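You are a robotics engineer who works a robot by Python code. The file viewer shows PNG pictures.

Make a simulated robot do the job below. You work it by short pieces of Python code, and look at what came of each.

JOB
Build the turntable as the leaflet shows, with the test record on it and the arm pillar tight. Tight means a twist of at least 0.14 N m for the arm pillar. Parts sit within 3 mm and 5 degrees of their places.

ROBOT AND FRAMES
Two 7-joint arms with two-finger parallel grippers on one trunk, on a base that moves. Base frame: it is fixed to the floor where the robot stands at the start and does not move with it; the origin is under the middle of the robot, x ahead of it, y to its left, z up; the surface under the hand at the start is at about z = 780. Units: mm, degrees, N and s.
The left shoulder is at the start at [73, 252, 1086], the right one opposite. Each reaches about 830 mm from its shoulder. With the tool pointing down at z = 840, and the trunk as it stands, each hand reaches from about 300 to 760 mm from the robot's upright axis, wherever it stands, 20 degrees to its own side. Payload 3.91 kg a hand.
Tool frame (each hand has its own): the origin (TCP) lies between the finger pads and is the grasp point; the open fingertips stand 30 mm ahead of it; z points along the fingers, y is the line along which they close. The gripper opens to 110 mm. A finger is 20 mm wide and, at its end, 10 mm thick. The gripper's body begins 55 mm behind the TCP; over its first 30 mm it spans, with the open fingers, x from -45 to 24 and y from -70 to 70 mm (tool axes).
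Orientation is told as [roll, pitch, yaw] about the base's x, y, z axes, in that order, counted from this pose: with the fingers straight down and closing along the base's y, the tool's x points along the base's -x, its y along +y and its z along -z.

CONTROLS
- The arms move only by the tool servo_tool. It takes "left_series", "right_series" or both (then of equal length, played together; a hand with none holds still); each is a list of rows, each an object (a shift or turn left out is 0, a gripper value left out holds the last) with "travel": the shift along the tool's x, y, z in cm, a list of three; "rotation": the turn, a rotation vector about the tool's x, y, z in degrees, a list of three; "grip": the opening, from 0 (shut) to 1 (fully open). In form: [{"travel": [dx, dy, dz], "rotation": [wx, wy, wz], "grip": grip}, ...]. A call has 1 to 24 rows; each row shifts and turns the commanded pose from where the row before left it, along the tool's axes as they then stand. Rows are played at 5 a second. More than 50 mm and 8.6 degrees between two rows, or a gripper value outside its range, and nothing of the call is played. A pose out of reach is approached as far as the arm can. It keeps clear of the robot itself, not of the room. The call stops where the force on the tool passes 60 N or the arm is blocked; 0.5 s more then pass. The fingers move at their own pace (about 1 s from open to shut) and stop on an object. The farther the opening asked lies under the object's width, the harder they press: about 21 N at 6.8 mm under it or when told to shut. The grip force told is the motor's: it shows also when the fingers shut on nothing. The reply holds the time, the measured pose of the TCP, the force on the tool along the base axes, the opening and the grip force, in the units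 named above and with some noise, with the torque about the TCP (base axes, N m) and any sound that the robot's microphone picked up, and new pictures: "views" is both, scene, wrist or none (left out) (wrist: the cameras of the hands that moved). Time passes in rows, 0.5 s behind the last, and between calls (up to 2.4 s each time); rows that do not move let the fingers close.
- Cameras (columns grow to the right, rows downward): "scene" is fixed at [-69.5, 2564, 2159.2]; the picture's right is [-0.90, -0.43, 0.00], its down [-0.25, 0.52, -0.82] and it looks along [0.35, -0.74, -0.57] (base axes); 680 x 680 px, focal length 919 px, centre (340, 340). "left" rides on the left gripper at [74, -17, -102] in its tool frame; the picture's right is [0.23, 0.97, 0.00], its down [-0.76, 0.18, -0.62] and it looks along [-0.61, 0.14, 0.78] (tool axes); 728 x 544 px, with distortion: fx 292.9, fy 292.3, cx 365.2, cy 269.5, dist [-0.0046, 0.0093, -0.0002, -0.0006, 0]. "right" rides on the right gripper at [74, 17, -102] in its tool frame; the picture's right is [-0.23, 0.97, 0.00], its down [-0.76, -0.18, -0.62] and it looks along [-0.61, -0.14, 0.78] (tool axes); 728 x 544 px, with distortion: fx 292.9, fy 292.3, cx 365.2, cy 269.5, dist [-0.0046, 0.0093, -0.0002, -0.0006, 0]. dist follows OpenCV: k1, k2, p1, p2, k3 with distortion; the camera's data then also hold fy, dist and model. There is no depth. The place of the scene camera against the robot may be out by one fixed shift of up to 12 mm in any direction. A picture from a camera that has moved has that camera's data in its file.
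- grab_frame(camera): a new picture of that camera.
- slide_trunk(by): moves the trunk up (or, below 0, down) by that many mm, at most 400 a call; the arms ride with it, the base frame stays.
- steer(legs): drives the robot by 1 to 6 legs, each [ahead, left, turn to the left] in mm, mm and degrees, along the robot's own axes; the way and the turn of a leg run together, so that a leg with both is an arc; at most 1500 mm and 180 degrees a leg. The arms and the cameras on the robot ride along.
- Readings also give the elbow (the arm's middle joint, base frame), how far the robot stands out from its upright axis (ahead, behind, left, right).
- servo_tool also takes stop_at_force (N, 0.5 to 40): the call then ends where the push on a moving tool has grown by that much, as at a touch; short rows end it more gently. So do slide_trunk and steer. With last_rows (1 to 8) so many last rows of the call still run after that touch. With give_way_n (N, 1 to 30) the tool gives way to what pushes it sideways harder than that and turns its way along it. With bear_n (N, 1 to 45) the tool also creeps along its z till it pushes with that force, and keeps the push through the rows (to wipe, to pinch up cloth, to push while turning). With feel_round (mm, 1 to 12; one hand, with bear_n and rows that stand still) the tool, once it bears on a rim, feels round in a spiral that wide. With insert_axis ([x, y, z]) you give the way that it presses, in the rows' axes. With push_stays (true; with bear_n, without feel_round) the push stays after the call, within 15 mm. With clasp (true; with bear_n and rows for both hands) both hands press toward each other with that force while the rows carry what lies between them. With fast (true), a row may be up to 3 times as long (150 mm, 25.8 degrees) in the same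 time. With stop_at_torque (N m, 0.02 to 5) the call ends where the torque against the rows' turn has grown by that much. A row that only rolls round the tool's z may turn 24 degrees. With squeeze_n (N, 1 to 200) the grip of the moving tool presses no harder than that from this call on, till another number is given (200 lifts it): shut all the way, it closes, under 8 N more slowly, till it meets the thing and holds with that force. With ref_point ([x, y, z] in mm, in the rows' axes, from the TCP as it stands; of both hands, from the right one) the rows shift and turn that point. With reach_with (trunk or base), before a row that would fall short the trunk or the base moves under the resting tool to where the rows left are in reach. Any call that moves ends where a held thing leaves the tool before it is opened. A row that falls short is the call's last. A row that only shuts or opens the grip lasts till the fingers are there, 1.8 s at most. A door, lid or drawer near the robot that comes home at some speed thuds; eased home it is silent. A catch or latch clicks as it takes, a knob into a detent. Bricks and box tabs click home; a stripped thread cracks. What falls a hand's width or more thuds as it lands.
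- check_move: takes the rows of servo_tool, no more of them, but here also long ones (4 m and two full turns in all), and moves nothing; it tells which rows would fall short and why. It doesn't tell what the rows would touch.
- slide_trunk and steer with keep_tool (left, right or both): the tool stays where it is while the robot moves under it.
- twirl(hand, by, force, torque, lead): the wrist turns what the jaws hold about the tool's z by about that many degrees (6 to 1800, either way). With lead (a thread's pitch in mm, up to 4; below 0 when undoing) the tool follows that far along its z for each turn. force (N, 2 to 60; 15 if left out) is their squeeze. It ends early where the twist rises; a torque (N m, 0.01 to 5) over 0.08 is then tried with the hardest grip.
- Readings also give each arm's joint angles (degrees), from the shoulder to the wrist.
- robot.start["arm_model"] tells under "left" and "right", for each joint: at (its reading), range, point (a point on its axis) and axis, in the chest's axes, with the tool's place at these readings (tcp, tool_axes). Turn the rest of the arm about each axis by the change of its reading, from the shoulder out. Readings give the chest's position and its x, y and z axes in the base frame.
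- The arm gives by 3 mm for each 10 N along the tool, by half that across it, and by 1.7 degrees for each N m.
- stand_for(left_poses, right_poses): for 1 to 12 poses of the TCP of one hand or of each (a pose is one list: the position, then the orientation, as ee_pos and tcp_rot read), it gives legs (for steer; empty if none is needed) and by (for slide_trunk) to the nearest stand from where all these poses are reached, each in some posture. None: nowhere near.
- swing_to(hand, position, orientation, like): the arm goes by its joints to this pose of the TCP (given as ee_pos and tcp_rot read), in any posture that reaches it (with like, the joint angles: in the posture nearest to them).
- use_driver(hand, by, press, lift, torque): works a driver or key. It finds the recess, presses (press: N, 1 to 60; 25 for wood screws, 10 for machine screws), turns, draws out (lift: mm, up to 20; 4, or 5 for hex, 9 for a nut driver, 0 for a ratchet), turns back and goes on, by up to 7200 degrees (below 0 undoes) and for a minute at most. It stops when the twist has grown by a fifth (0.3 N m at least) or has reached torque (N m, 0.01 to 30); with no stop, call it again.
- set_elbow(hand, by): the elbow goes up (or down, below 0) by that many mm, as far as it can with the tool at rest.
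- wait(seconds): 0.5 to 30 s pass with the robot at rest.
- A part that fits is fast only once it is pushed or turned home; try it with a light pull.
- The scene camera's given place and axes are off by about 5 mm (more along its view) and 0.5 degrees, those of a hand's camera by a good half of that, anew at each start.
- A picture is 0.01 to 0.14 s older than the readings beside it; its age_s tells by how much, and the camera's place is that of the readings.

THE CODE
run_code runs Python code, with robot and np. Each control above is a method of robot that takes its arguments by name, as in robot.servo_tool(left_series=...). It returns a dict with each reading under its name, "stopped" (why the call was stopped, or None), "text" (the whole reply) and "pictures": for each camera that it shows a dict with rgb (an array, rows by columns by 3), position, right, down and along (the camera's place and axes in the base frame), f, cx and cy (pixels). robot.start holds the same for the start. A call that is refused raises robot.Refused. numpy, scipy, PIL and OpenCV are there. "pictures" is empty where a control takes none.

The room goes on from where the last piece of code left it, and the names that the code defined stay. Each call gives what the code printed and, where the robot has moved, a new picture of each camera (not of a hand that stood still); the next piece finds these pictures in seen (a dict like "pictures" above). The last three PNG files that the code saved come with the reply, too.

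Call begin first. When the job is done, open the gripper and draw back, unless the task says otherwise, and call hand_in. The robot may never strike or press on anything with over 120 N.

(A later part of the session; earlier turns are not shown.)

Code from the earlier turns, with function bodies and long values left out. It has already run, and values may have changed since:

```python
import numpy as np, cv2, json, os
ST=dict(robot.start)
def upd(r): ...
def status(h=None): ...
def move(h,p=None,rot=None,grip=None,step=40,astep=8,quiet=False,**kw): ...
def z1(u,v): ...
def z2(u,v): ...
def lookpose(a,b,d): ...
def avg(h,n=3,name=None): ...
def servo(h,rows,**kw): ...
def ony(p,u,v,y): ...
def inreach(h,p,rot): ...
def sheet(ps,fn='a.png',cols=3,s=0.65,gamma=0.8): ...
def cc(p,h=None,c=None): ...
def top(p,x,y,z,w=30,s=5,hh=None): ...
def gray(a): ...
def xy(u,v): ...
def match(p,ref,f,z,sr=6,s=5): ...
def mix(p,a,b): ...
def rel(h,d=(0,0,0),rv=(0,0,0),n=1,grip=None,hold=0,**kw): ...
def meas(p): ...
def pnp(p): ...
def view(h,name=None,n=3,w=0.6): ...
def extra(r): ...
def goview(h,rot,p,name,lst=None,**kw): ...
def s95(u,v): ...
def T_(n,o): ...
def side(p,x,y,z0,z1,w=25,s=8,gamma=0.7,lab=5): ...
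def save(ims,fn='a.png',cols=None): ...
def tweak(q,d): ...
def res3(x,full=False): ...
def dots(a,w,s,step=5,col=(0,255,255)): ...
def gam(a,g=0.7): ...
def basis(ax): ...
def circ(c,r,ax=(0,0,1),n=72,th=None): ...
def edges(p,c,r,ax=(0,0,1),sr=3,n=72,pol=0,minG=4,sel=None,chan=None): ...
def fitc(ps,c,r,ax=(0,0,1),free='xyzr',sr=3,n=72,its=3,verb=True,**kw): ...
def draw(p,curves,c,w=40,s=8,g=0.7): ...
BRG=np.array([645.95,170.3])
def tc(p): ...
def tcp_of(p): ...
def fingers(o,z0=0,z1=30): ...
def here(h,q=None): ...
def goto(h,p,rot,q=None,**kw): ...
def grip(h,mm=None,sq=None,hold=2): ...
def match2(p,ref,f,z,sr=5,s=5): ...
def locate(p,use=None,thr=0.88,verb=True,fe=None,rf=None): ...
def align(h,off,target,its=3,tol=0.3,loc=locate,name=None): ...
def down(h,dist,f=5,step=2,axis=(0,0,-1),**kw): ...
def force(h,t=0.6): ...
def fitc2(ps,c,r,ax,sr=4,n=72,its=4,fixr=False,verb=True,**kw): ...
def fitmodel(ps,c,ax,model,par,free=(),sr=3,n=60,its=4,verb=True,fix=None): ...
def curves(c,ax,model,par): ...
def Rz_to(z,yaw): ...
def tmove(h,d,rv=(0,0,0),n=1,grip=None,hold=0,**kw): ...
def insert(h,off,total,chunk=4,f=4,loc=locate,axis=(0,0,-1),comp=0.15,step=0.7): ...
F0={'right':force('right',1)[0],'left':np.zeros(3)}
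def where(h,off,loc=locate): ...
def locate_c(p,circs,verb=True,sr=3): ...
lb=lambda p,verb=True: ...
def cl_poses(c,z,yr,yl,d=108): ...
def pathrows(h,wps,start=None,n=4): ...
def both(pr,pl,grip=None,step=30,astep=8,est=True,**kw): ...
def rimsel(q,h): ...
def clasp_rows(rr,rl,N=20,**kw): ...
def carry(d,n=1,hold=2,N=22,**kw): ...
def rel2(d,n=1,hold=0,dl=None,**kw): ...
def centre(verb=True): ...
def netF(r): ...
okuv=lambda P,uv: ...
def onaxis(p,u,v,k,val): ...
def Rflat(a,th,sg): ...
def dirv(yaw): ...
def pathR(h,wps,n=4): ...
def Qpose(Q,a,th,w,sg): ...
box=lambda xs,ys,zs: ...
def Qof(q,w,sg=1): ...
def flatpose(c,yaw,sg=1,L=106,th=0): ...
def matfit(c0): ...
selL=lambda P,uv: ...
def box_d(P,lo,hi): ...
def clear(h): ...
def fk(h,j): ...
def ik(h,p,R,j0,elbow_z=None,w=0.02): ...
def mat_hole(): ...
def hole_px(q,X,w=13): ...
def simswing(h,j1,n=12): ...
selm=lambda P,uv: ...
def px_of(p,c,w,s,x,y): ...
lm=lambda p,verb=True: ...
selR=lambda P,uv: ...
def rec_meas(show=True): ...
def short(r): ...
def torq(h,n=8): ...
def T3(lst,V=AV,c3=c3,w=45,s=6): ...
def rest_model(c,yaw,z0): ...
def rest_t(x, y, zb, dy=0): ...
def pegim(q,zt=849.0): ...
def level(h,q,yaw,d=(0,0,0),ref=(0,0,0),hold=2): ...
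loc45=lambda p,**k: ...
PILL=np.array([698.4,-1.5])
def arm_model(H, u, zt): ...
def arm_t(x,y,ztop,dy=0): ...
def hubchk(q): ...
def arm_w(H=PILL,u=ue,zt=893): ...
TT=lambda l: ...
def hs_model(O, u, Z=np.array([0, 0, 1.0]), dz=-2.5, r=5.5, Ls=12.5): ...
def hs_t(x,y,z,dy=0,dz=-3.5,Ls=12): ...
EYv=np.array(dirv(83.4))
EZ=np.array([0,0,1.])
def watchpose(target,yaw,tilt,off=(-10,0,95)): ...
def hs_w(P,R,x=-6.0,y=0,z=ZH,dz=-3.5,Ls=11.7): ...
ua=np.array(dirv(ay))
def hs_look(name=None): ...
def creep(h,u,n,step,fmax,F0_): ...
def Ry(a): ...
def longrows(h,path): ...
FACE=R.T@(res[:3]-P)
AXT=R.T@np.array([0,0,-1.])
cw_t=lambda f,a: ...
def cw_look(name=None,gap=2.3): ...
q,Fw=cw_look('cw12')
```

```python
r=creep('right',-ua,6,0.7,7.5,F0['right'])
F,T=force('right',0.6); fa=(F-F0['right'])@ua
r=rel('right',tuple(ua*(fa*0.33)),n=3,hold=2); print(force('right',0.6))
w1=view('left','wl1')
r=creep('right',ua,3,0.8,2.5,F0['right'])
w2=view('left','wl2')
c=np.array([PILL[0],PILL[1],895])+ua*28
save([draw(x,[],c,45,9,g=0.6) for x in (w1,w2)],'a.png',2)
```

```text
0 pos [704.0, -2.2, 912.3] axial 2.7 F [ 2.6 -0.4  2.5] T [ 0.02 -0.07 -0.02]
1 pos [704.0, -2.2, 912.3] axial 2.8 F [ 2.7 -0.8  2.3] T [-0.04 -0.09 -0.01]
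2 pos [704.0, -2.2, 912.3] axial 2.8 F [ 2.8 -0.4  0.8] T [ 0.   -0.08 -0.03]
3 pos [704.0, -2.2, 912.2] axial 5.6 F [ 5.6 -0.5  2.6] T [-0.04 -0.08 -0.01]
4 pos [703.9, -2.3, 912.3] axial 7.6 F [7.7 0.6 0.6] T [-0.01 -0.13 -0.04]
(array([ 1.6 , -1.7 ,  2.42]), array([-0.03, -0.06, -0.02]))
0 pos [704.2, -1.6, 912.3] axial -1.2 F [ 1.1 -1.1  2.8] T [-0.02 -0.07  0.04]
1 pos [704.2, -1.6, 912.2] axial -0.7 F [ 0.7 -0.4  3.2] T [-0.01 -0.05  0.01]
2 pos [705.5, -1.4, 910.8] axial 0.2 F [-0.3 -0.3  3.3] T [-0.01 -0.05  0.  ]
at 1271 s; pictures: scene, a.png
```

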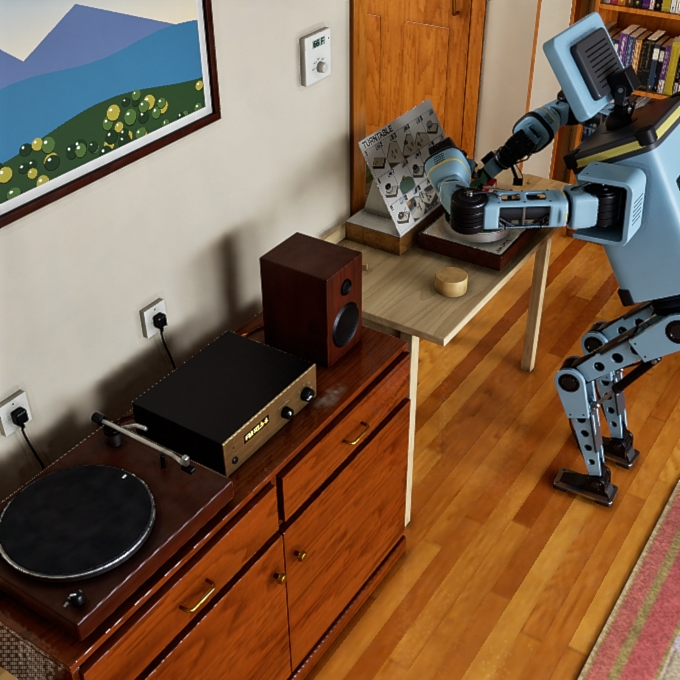

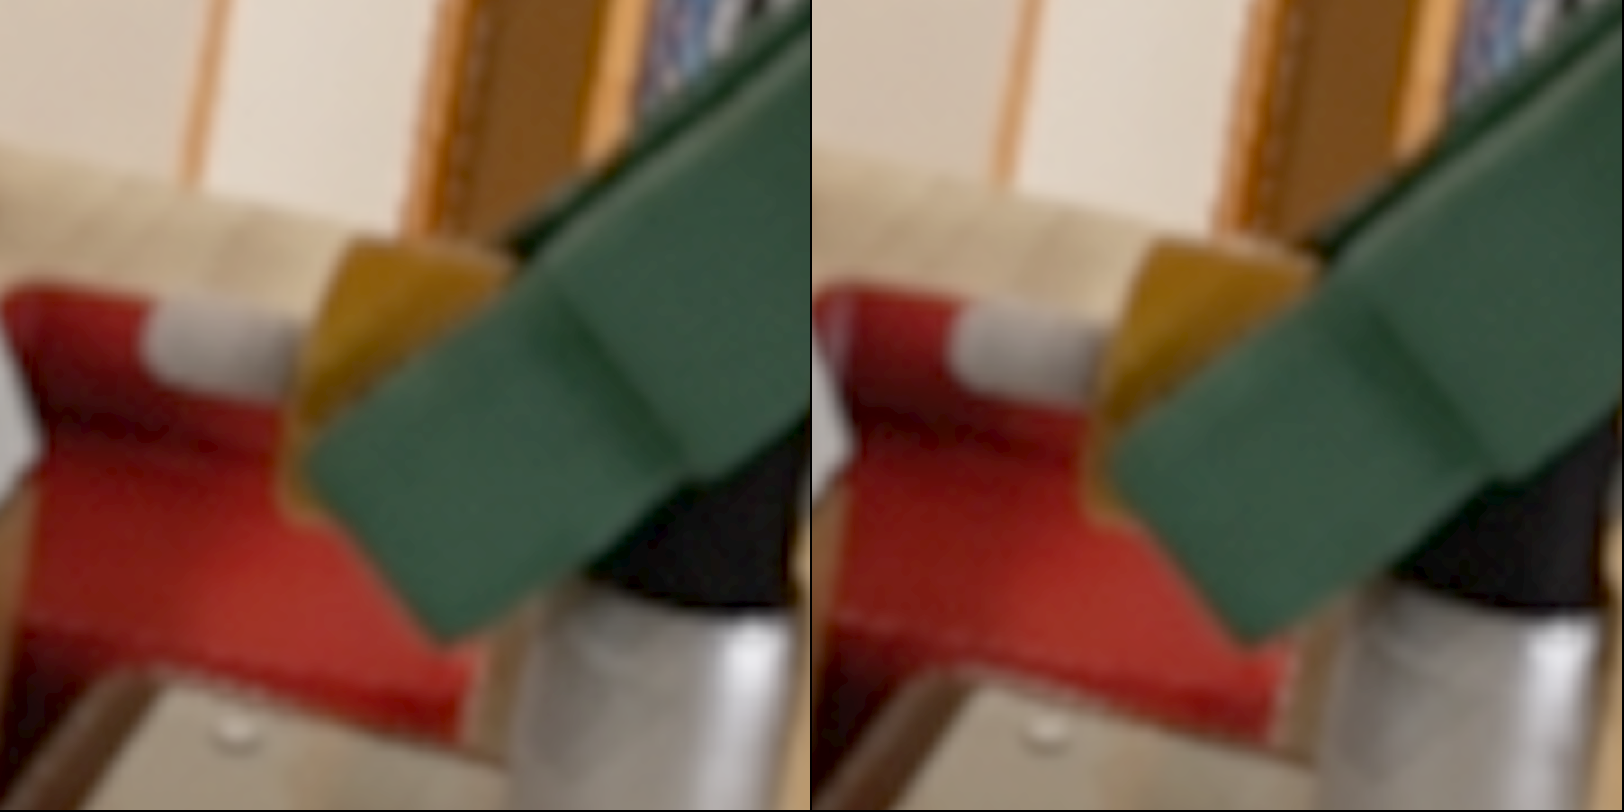

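```python
r=rel('right',tuple(EZ*0.6),n=1,hold=2); print(force('right',0.6)[0]-F0['right'])
r=down('right',4.5,f=4,step=0.3,axis=tuple(-ua)); F=force('right',0.6)[0]-F0['right']; print(F)
r=rel('right',tuple(-ua*0.4+EZ*0.2*(F[2]-0.7)),n=1,hold=2); print(force('right',0.6)[0]-F0['right'])
grip('right',40)
r=tmove('right',(0,0,-22),n=6,stop_at_force=4); status('right')
r=rel('right',(0,0,45),n=4)
w=view('left','wa4')
save([draw(w,[],c,60,9,g=0.6)],'a.png')
```

```text
[-0.44  0.15  1.44]
  >> stopped in row 15 (right hand): the force on the tool changed by as much as was asked; the commanded pose now lies on the row's line, as far along as the tool got
right pos [703.7, -2.2, 912.1] rot [0.2, -40.0, -6.6] F [1.6, 0.5, -0.5] T [-0.01, -0.01, -0.01] open 25.0 gf 19.9 stop stopped in row 15 (right hand): the force on the tool changed by as much as was asked; the commanded pose now lies on the row's line, as far along as the tool got t 1276.0
[0.43 0.52 0.87]
[ 2.62 -0.19  0.93]
right pos [701.8, -1.7, 912.4] rot [0.2, -40.0, -6.6] F [0.8, 0.8, -0.1] T [0.0, -0.03, 0.0] open 39.9 gf 0.0 stop None t 1278.9
right pos [689.1, -1.4, 928.5] rot [0.3, -40.0, -6.6] F [-0.8, -0.2, -0.7] T [-0.03, 0.02, 0.0] open 39.9 gf 0.0 stop None t 1280.6
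at 1282 s; pictures: scene, right, a.png
```

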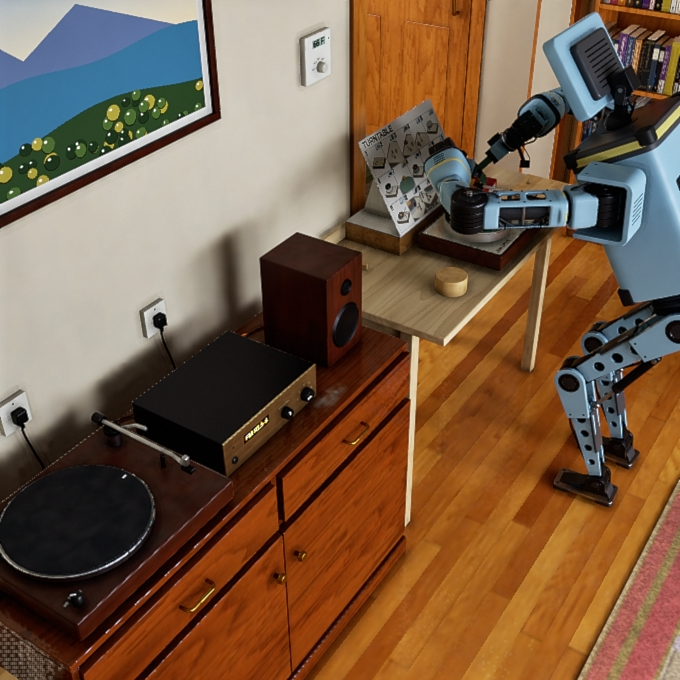

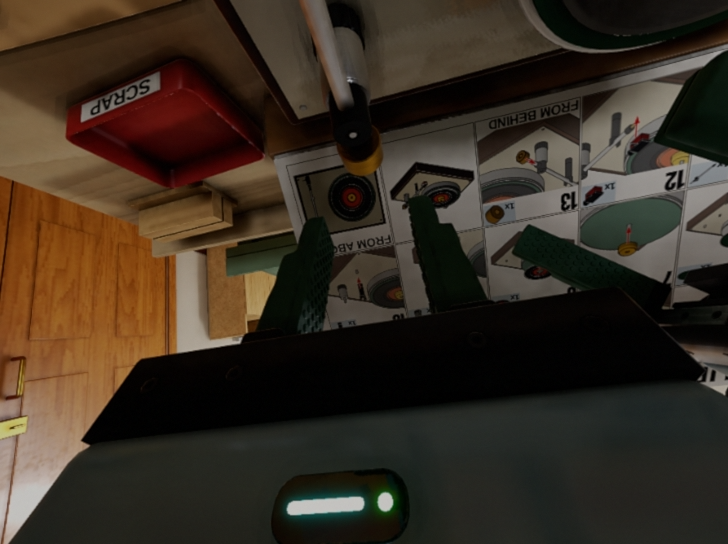

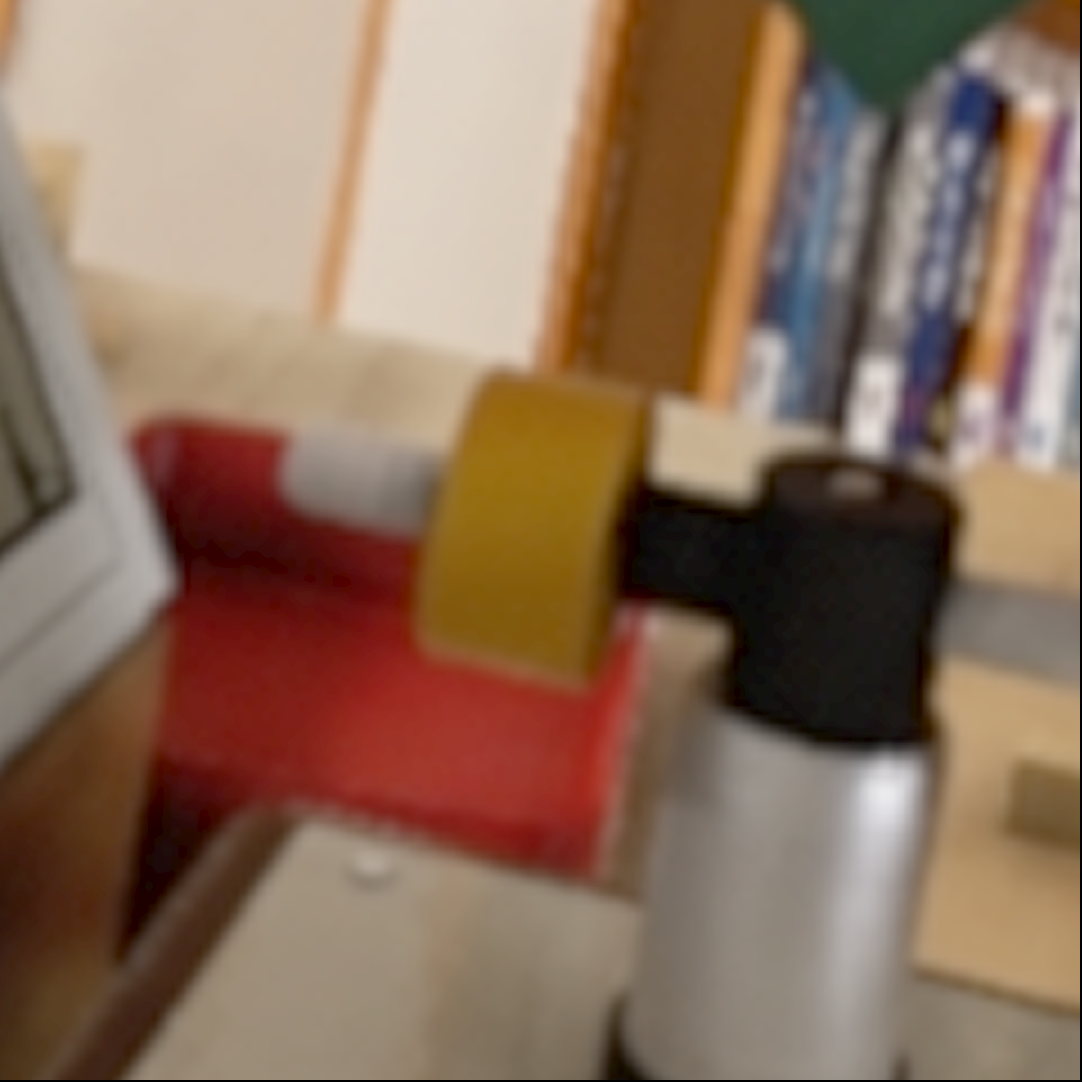

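```python
w=view('left','wa5')
save([draw(w,[],np.array([PILL[0],PILL[1],895])-ua*75,190,4,g=0.6)],'b.png')
r=move('left',[620,220,1040],[0,-50,-96.6],step=25)
r=move('left',[560,360,1060],[0,0,-7],step=30,astep=7)
grip('right',110)
r=move('right',[640,-20,1000],[0,0,-7],step=25)
EV=[]
goview('right',[0,0,-96.6],[640,-30,1000],'ev0',EV)
goview('right',[0,0,-96.6],[715,-50,965],'ev1',EV)
goview('right',[0,0,-96.6],[555,-35,965],'ev2',EV)
goview('right',[0,0,-7],[690,100,1060],'ev3',EV)
def full_model():
    A=np.array([PILL[0],PILL[1],894.7]); 
    cs=[np.vstack([circ(A+ua*s_,r_,ua,24) for s_,r_ in [(53,2.5),(20,13),(36,13),(-136,5),(-147,5)]]), circ([PILL[0],PILL[1],903.5],10)]
    cs+=[np.vstack(hs_model(A-ua*159+EZ*3.2,ua,dz=-3.2,Ls=11.7)), np.vstack([circ([BRG[0],BRG[1],882.1],87.3),circ([BRG[0],BRG[1],882.1],44.1),circ([BRG[0],BRG[1],894],16.3)])]
    return cs
A=np.array([PILL[0],PILL[1],894.7])
save([draw(EV[1],full_model(),A+ua*15,75,6,g=0.6),draw(EV[2],full_model(),A-ua*140,110,4,g=0.6)],'a.png',2)
save([draw(EV[3],full_model(),[640,110,880],230,3,g=0.6)],'c.png')
```

```text
left pos [620.4, 220.4, 1041.4] rot [0.0, -50.1, -96.7] F [0.5, 0.4, -0.8] T [0.0, 0.01, 0.0] open 109.8 gf 0.1 stop None t 1284.9
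left pos [559.7, 360.4, 1057.7] rot [-0.1, 0.0, -6.9] F [-0.5, 1.1, -0.4] T [-0.01, 0.02, 0.02] open 109.8 gf 0.1 stop None t 1288.2
right pos [689.4, -0.4, 973.5] rot [0.2, -40.0, -6.6] F [-0.3, 0.1, 0.6] T [-0.02, -0.01, -0.01] open 110.1 gf 0.1 stop None t 1289.6
right pos [639.6, -20.2, 1001.2] rot [0.1, 0.2, -6.9] F [-0.1, -0.8, -0.8] T [0.0, -0.01, 0.0] open 110.1 gf 0.0 stop None t 1292.0
right pos [639.4, -29.1, 998.2] rot [-0.1, 0.2, -96.8] F [-0.1, -0.2, 0.0] T [-0.02, -0.02, 0.0] open 110.1 gf 0.0 stop None t 1295.0
[497.8, -301.2, 1142.2]
right pos [716.0, -51.7, 963.7] rot [0.0, -0.3, -96.5] F [0.0, -0.4, -0.3] T [0.01, -0.03, -0.01] open 110.1 gf 0.0 stop None t 1296.8
[509.8, -277.7, 1122.8]
right pos [553.8, -35.6, 965.9] rot [0.4, 0.2, -96.7] F [-0.2, 0.6, 0.3] T [-0.01, -0.03, 0.04] open 110.1 gf 0.2 stop None t 1298.9
[476.5, -335.1, 1126.9]
right pos [689.3, 101.1, 1060.9] rot [0.0, 0.4, -7.0] F [0.2, -1.5, -0.3] T [-0.01, 0.02, 0.01] open 110.1 gf 0.0 stop None t 1302.3
[532.2, -156.4, 1173.7]
Traceback (most recent call last):
  File "code177", line 18, in <module>
    save([draw(EV[1],full_model(),A+ua*15,75,6,g=0.6),draw(EV[2],full_model(),A-ua*140,110,4,g=0.6)],'a.png',2)
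                                                      ~~~~^^^^^^^^^^^^^^^^^^^^^^^^^^^^^^^^^^^^^^^^^
  File "code31", line 43, in draw
    for q in np.atleast_2d(proj(p,C)): cv2.circle(a,(int(round(q[0]*s+M[0,2])),int(round(q[1]*s+M[1,2]))),1,[(0,255,255),(255,0,0),(0,255,0),(255,0,255)][k%4],-1)
                                       ~~~~~~~~~~^^^^^^^^^^^^^^^^^^^^^^^^^^^^^^^^^^^^^^^^^^^^^^^^^^^^^^^^^^^^^^^^^^^^^^^^^^^^^^^^^^^^^^^^^^^^^^^^^^^^^^^^^^^^^^^^^
cv2.error: OpenCV(4.12.0) :-1: error: (-5:Bad argument) in function 'circle'
> Overload resolution failed:
>  - Can't parse 'center'. Sequence item with index 1 has a wrong type
>  - Can't parse 'center'. Sequence item with index 1 has a wrong type
at 1303 s; pictures: scene, right, left, b.png
```

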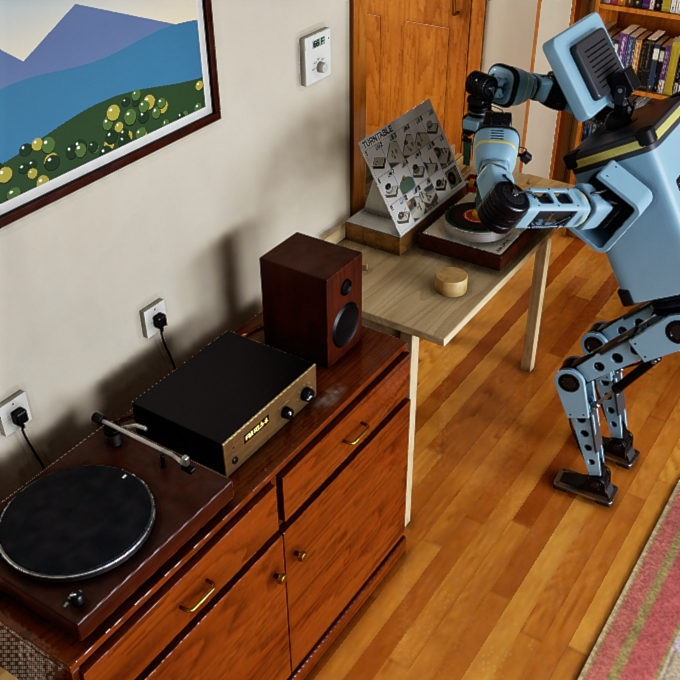

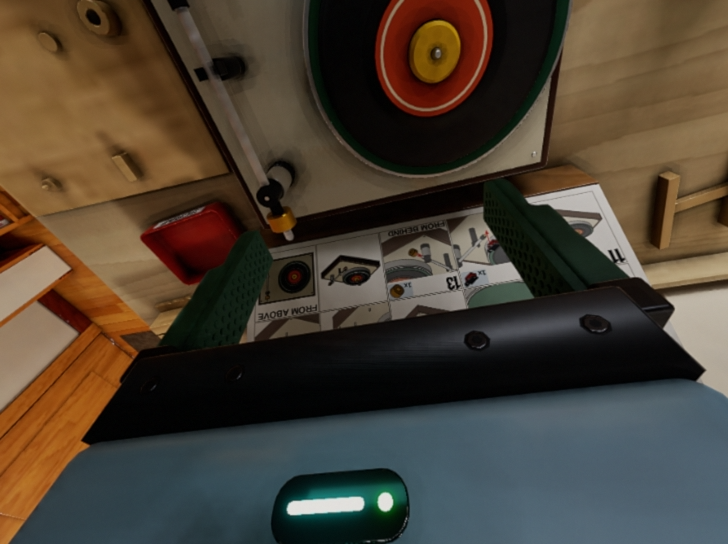

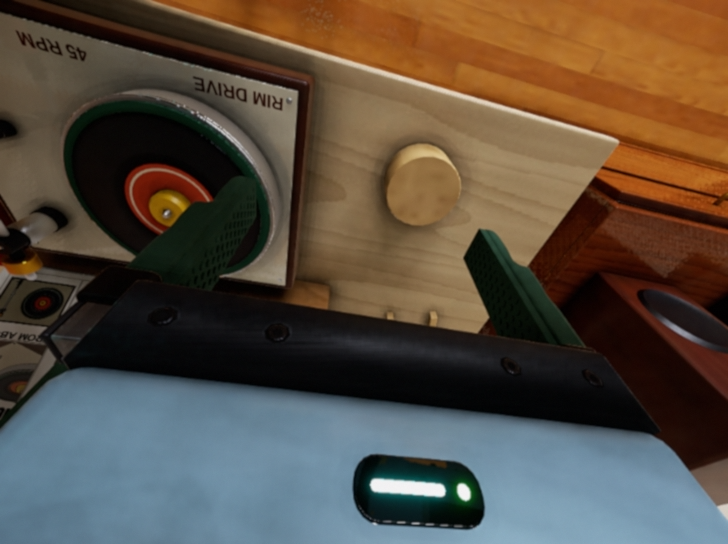

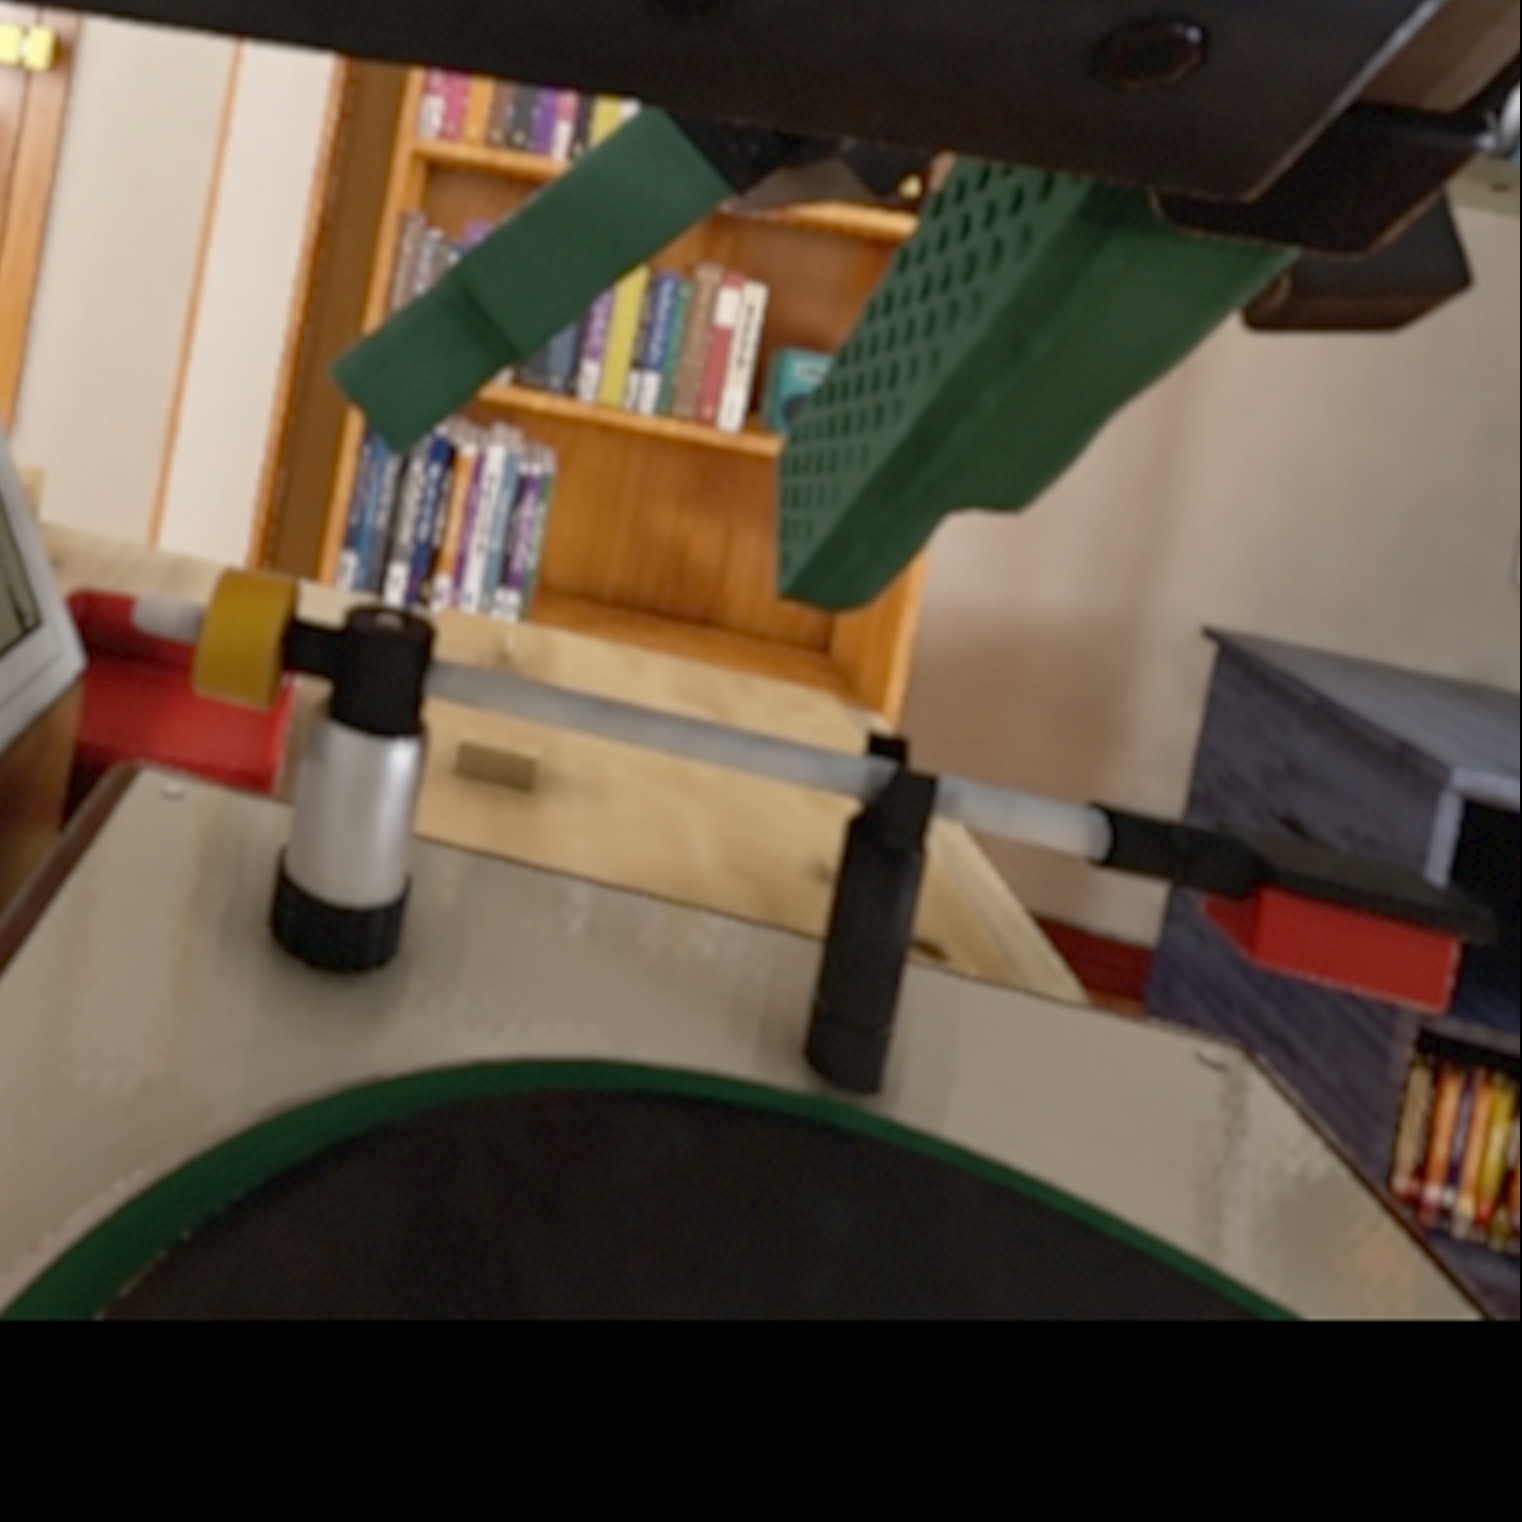

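```python
fm=full_model()
save([draw(EV[1],fm[:2],A+ua*15,75,6,g=0.6),draw(EV[2],fm[:3],A-ua*140,110,4,g=0.6)],'a.png',2)
save([draw(EV[3],fm,[640,110,880],230,3,g=0.6)],'c.png')
save([gam(np.array(top(EV[0],635,0,894.7,w=140,s=4)),0.6)],'b.png')
```

```text
at 1303 s; pictures: a.png, c.png, b.png
```

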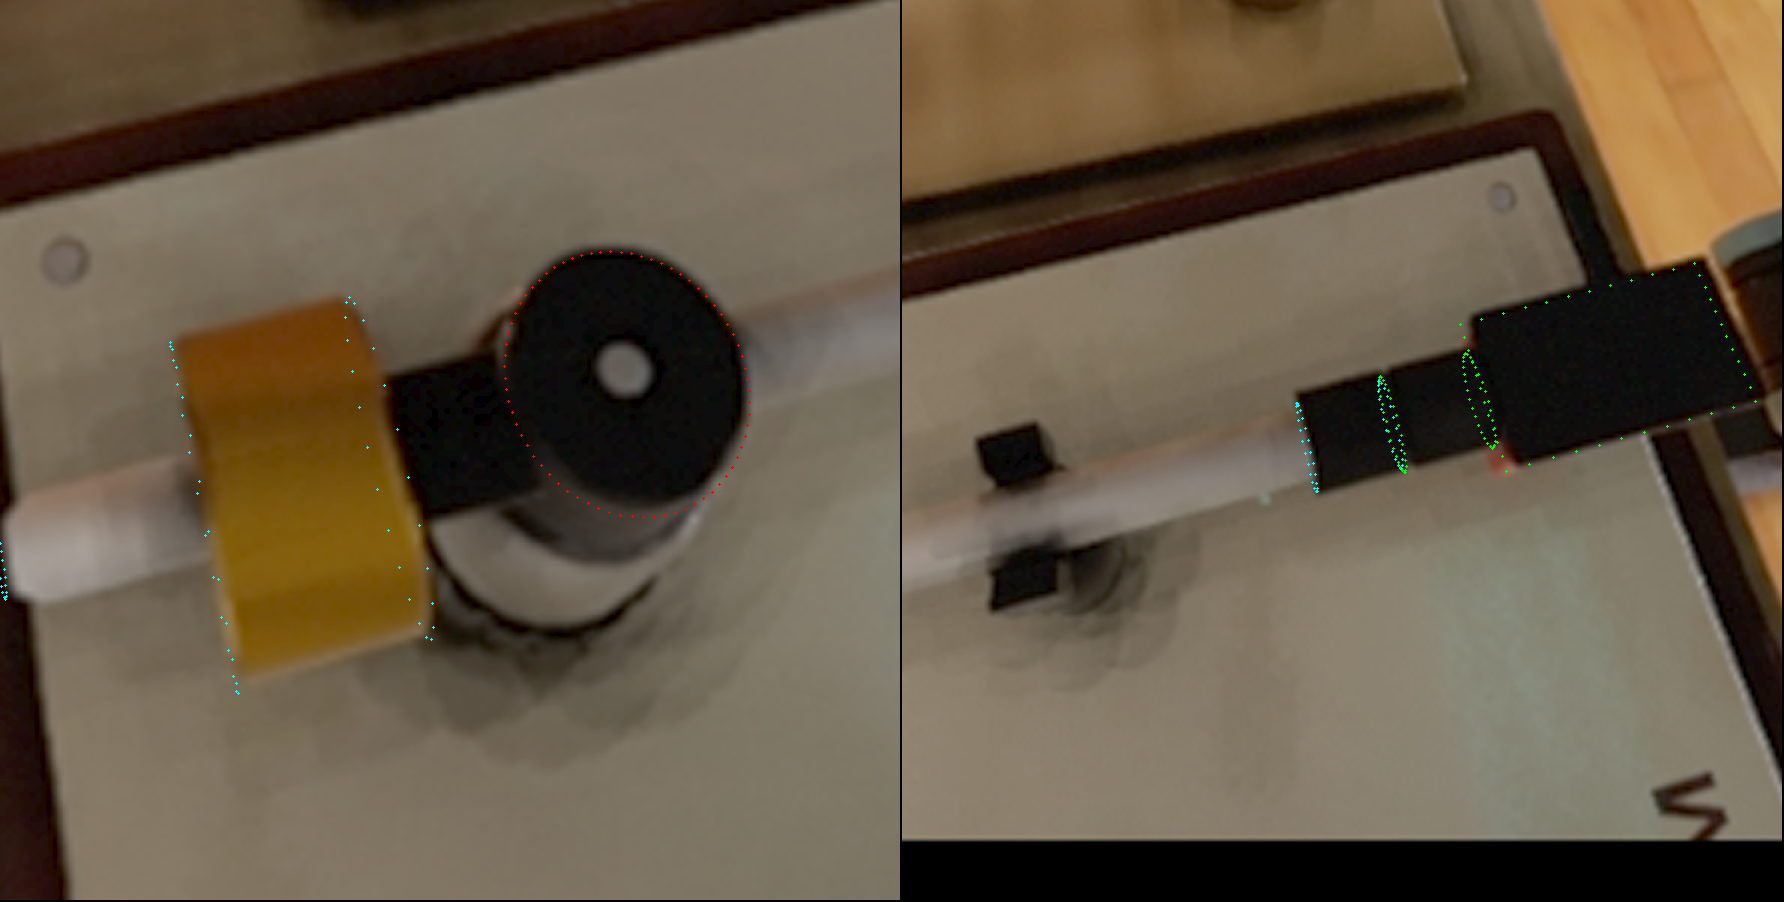

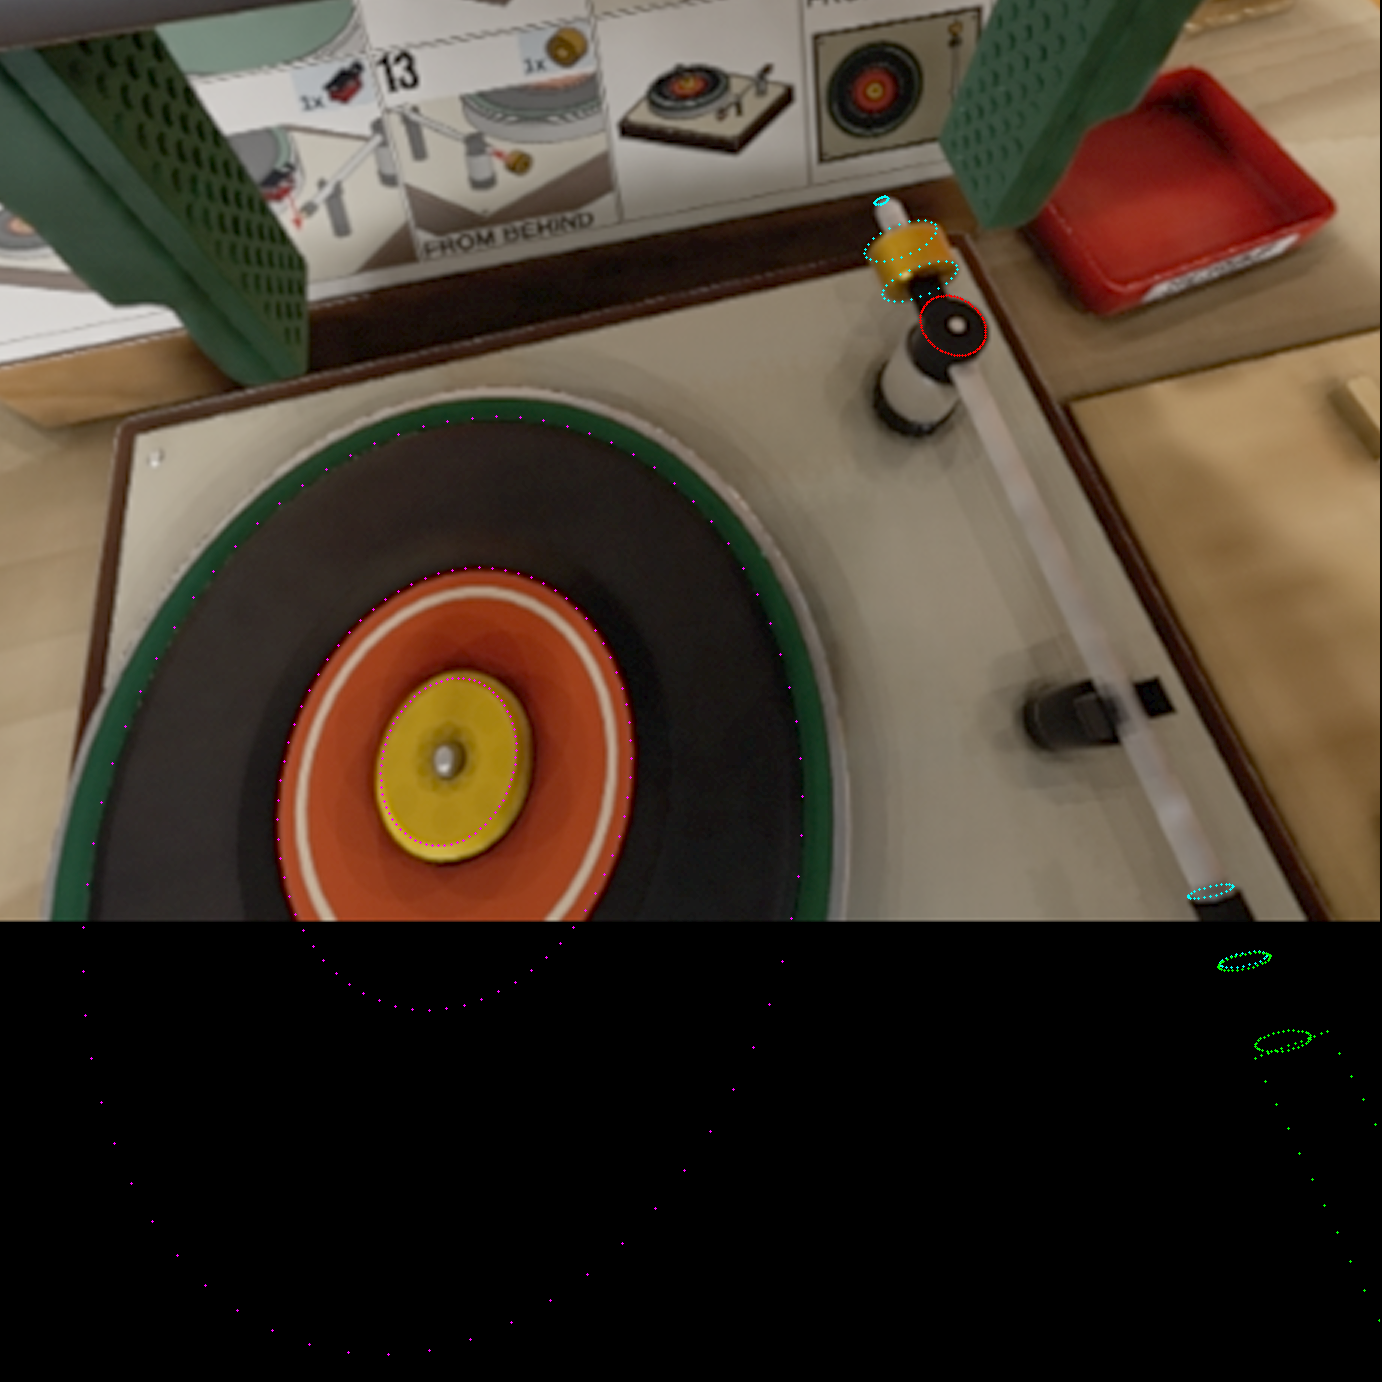

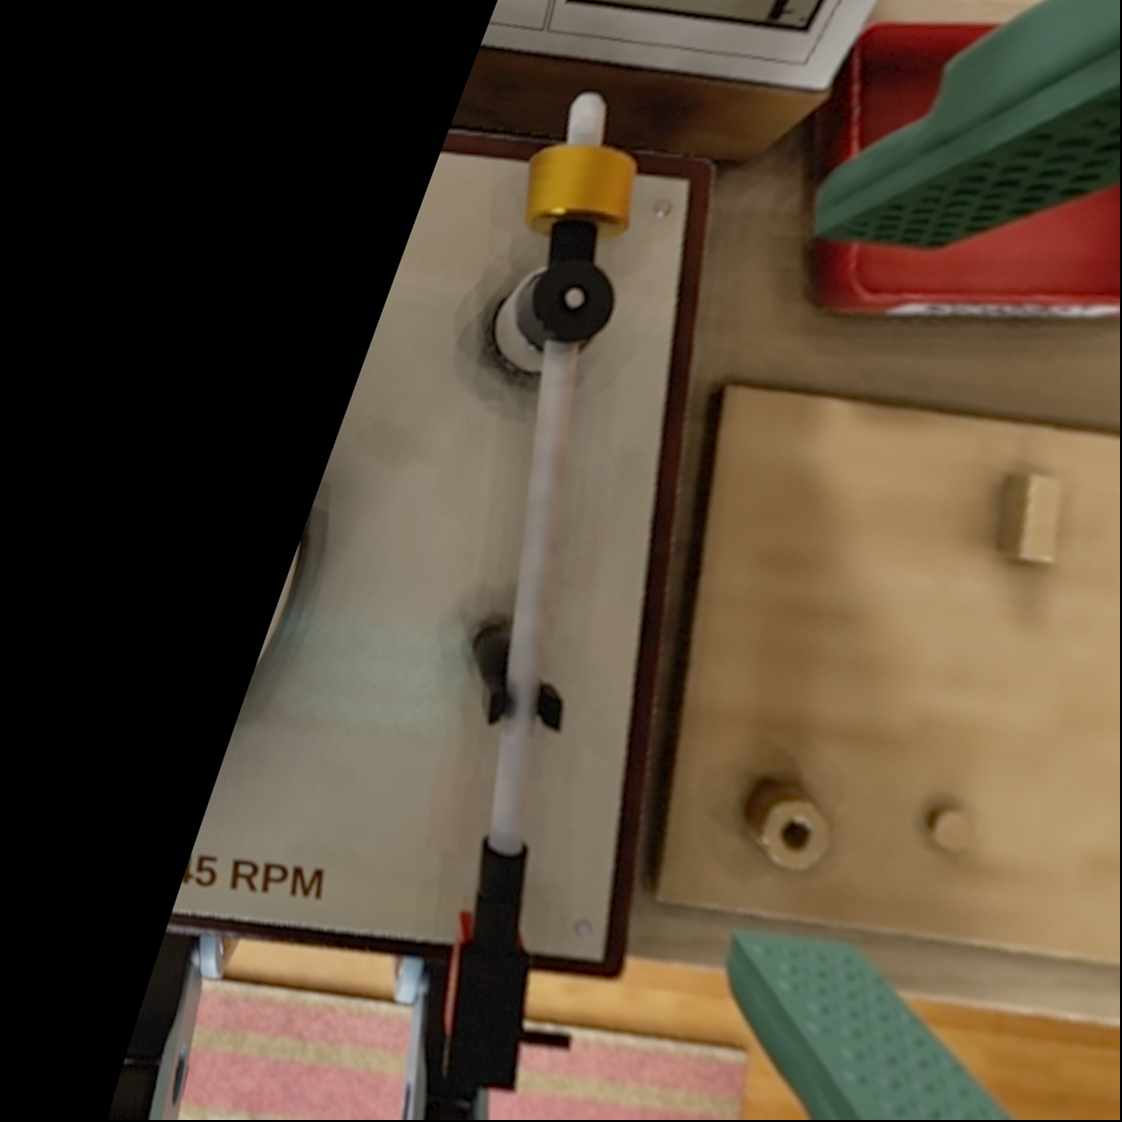

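```python
r=move('right',[560,-140,1060],[0,0,-7],step=30)
r=robot.steer(legs=[[-90.,0.,0.]]); upd(r); extra(r); print(ST['robot x, y, heading'])
r=move('right',[470,-60,1060],[0,-15,-7],step=25)
r=robot.wait(seconds=5); upd(r); extra(r); status('right'); status('left')
qr=view('right','fin_r'); ql=view('left','fin_l')
save([draw(qr,fm,[640,90,880],150,4,g=0.6)],'a.png')
```

```text
right pos [559.2, -138.1, 1059.4] rot [-0.2, -0.4, -7.1] F [0.4, -0.2, -0.1] T [-0.02, 0.0, -0.02] open 110.1 gf 0.1 stop None t 1305.4
[78.9, 134.4, -6.9]
right pos [474.0, -58.8, 1059.4] rot [0.0, -15.1, -7.2] F [-0.3, 0.3, 0.4] T [0.01, -0.01, 0.01] open 110.1 gf 0.0 stop None t 1307.9
right pos [471.6, -59.4, 1060.1] rot [0.1, -15.0, -7.2] F [0.9, -0.7, 0.3] T [0.01, 0.01, -0.01] open 110.1 gf 0.1 stop None t 1312.9
left pos [470.4, 373.2, 1057.1] rot [0.2, -0.2, -6.9] F [-0.2, 1.0, 1.1] T [-0.01, 0.01, 0.0] open 109.8 gf 0.1 stop None t 1312.9
at 1314 s; pictures: scene, right, left, a.png
```

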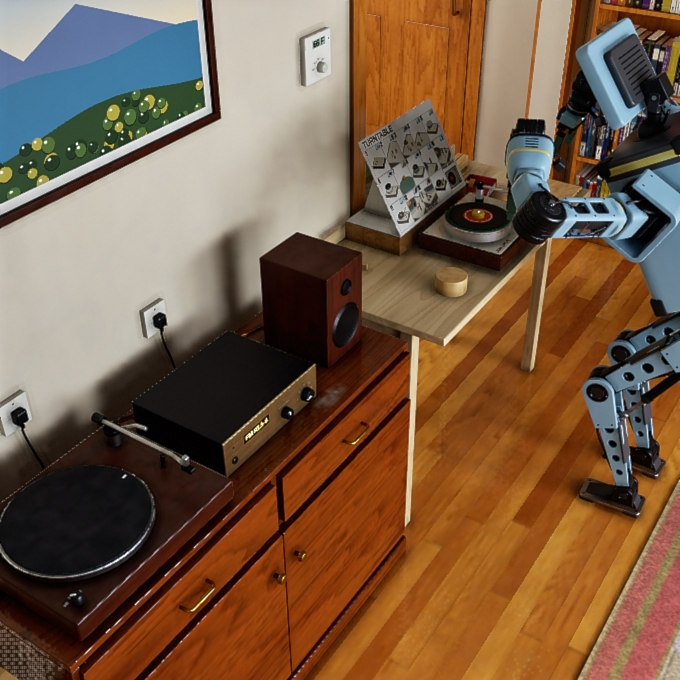

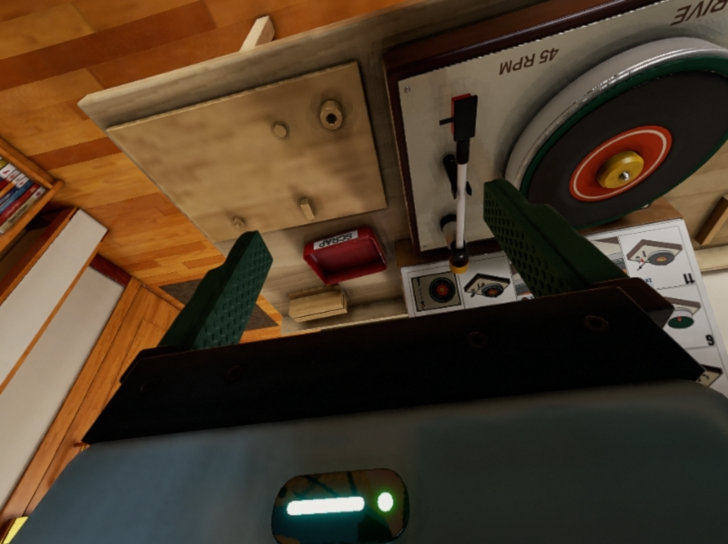

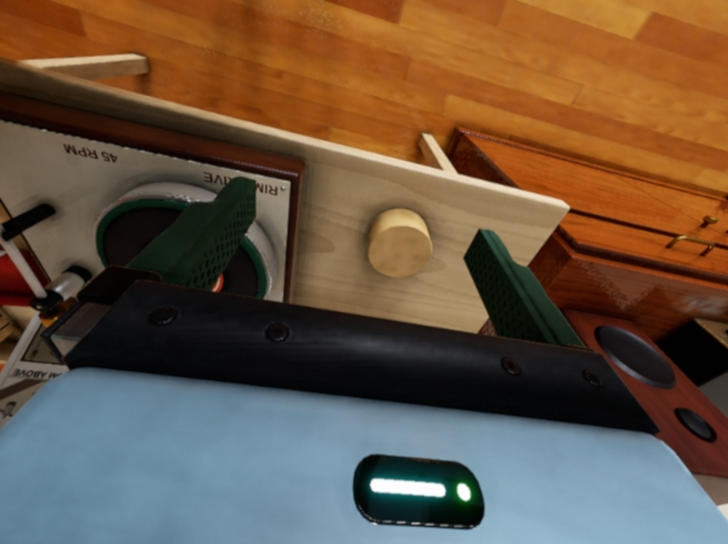

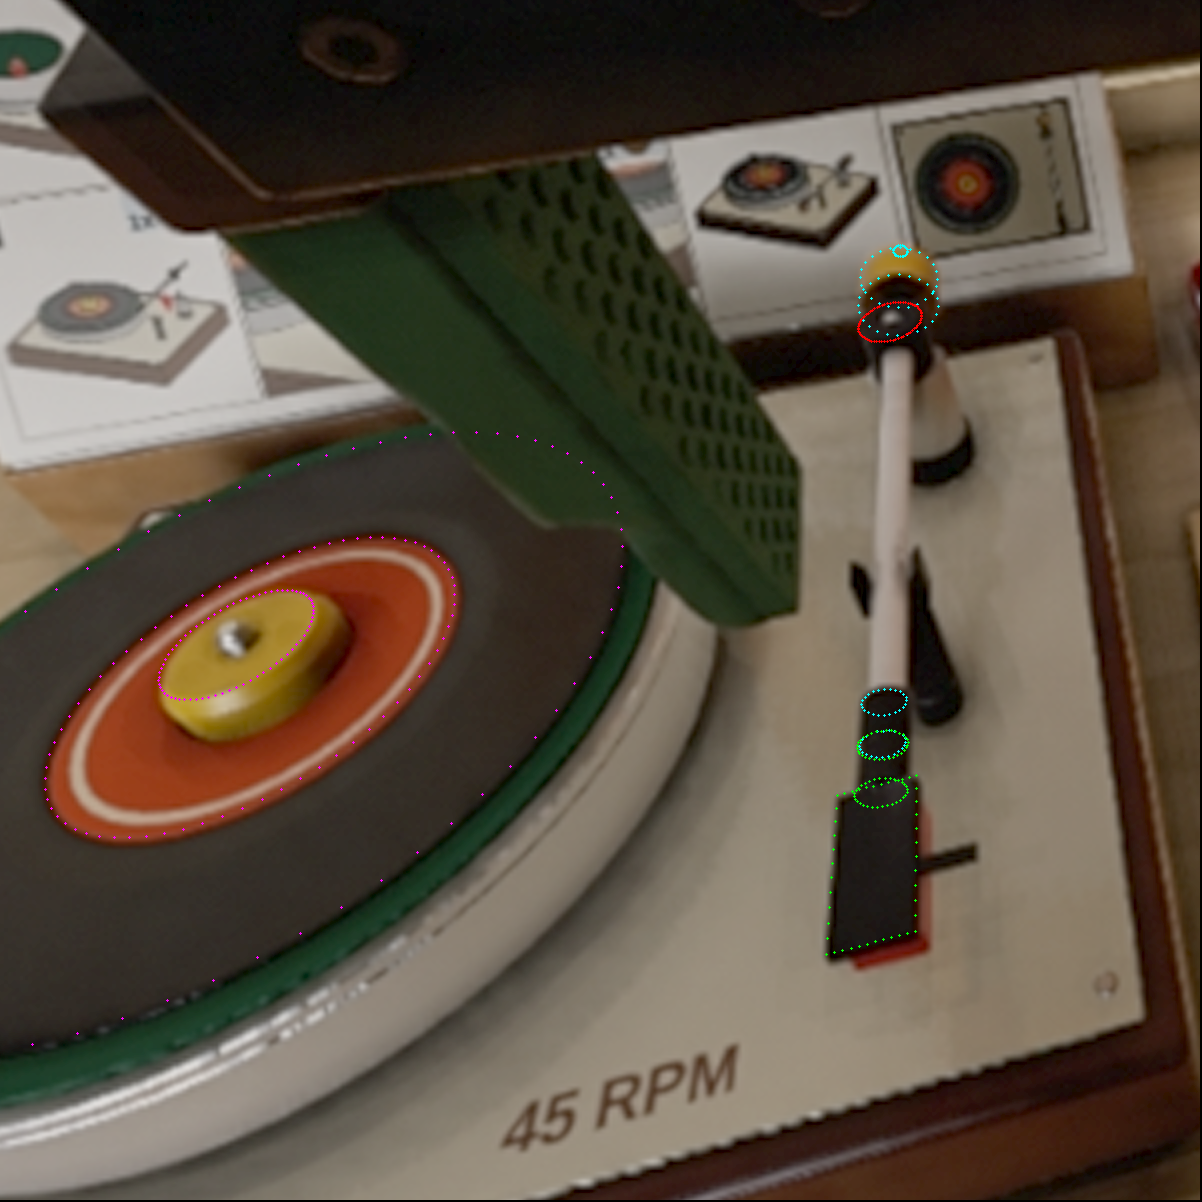

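Request:
hand_in()

```text
Handed in.
```

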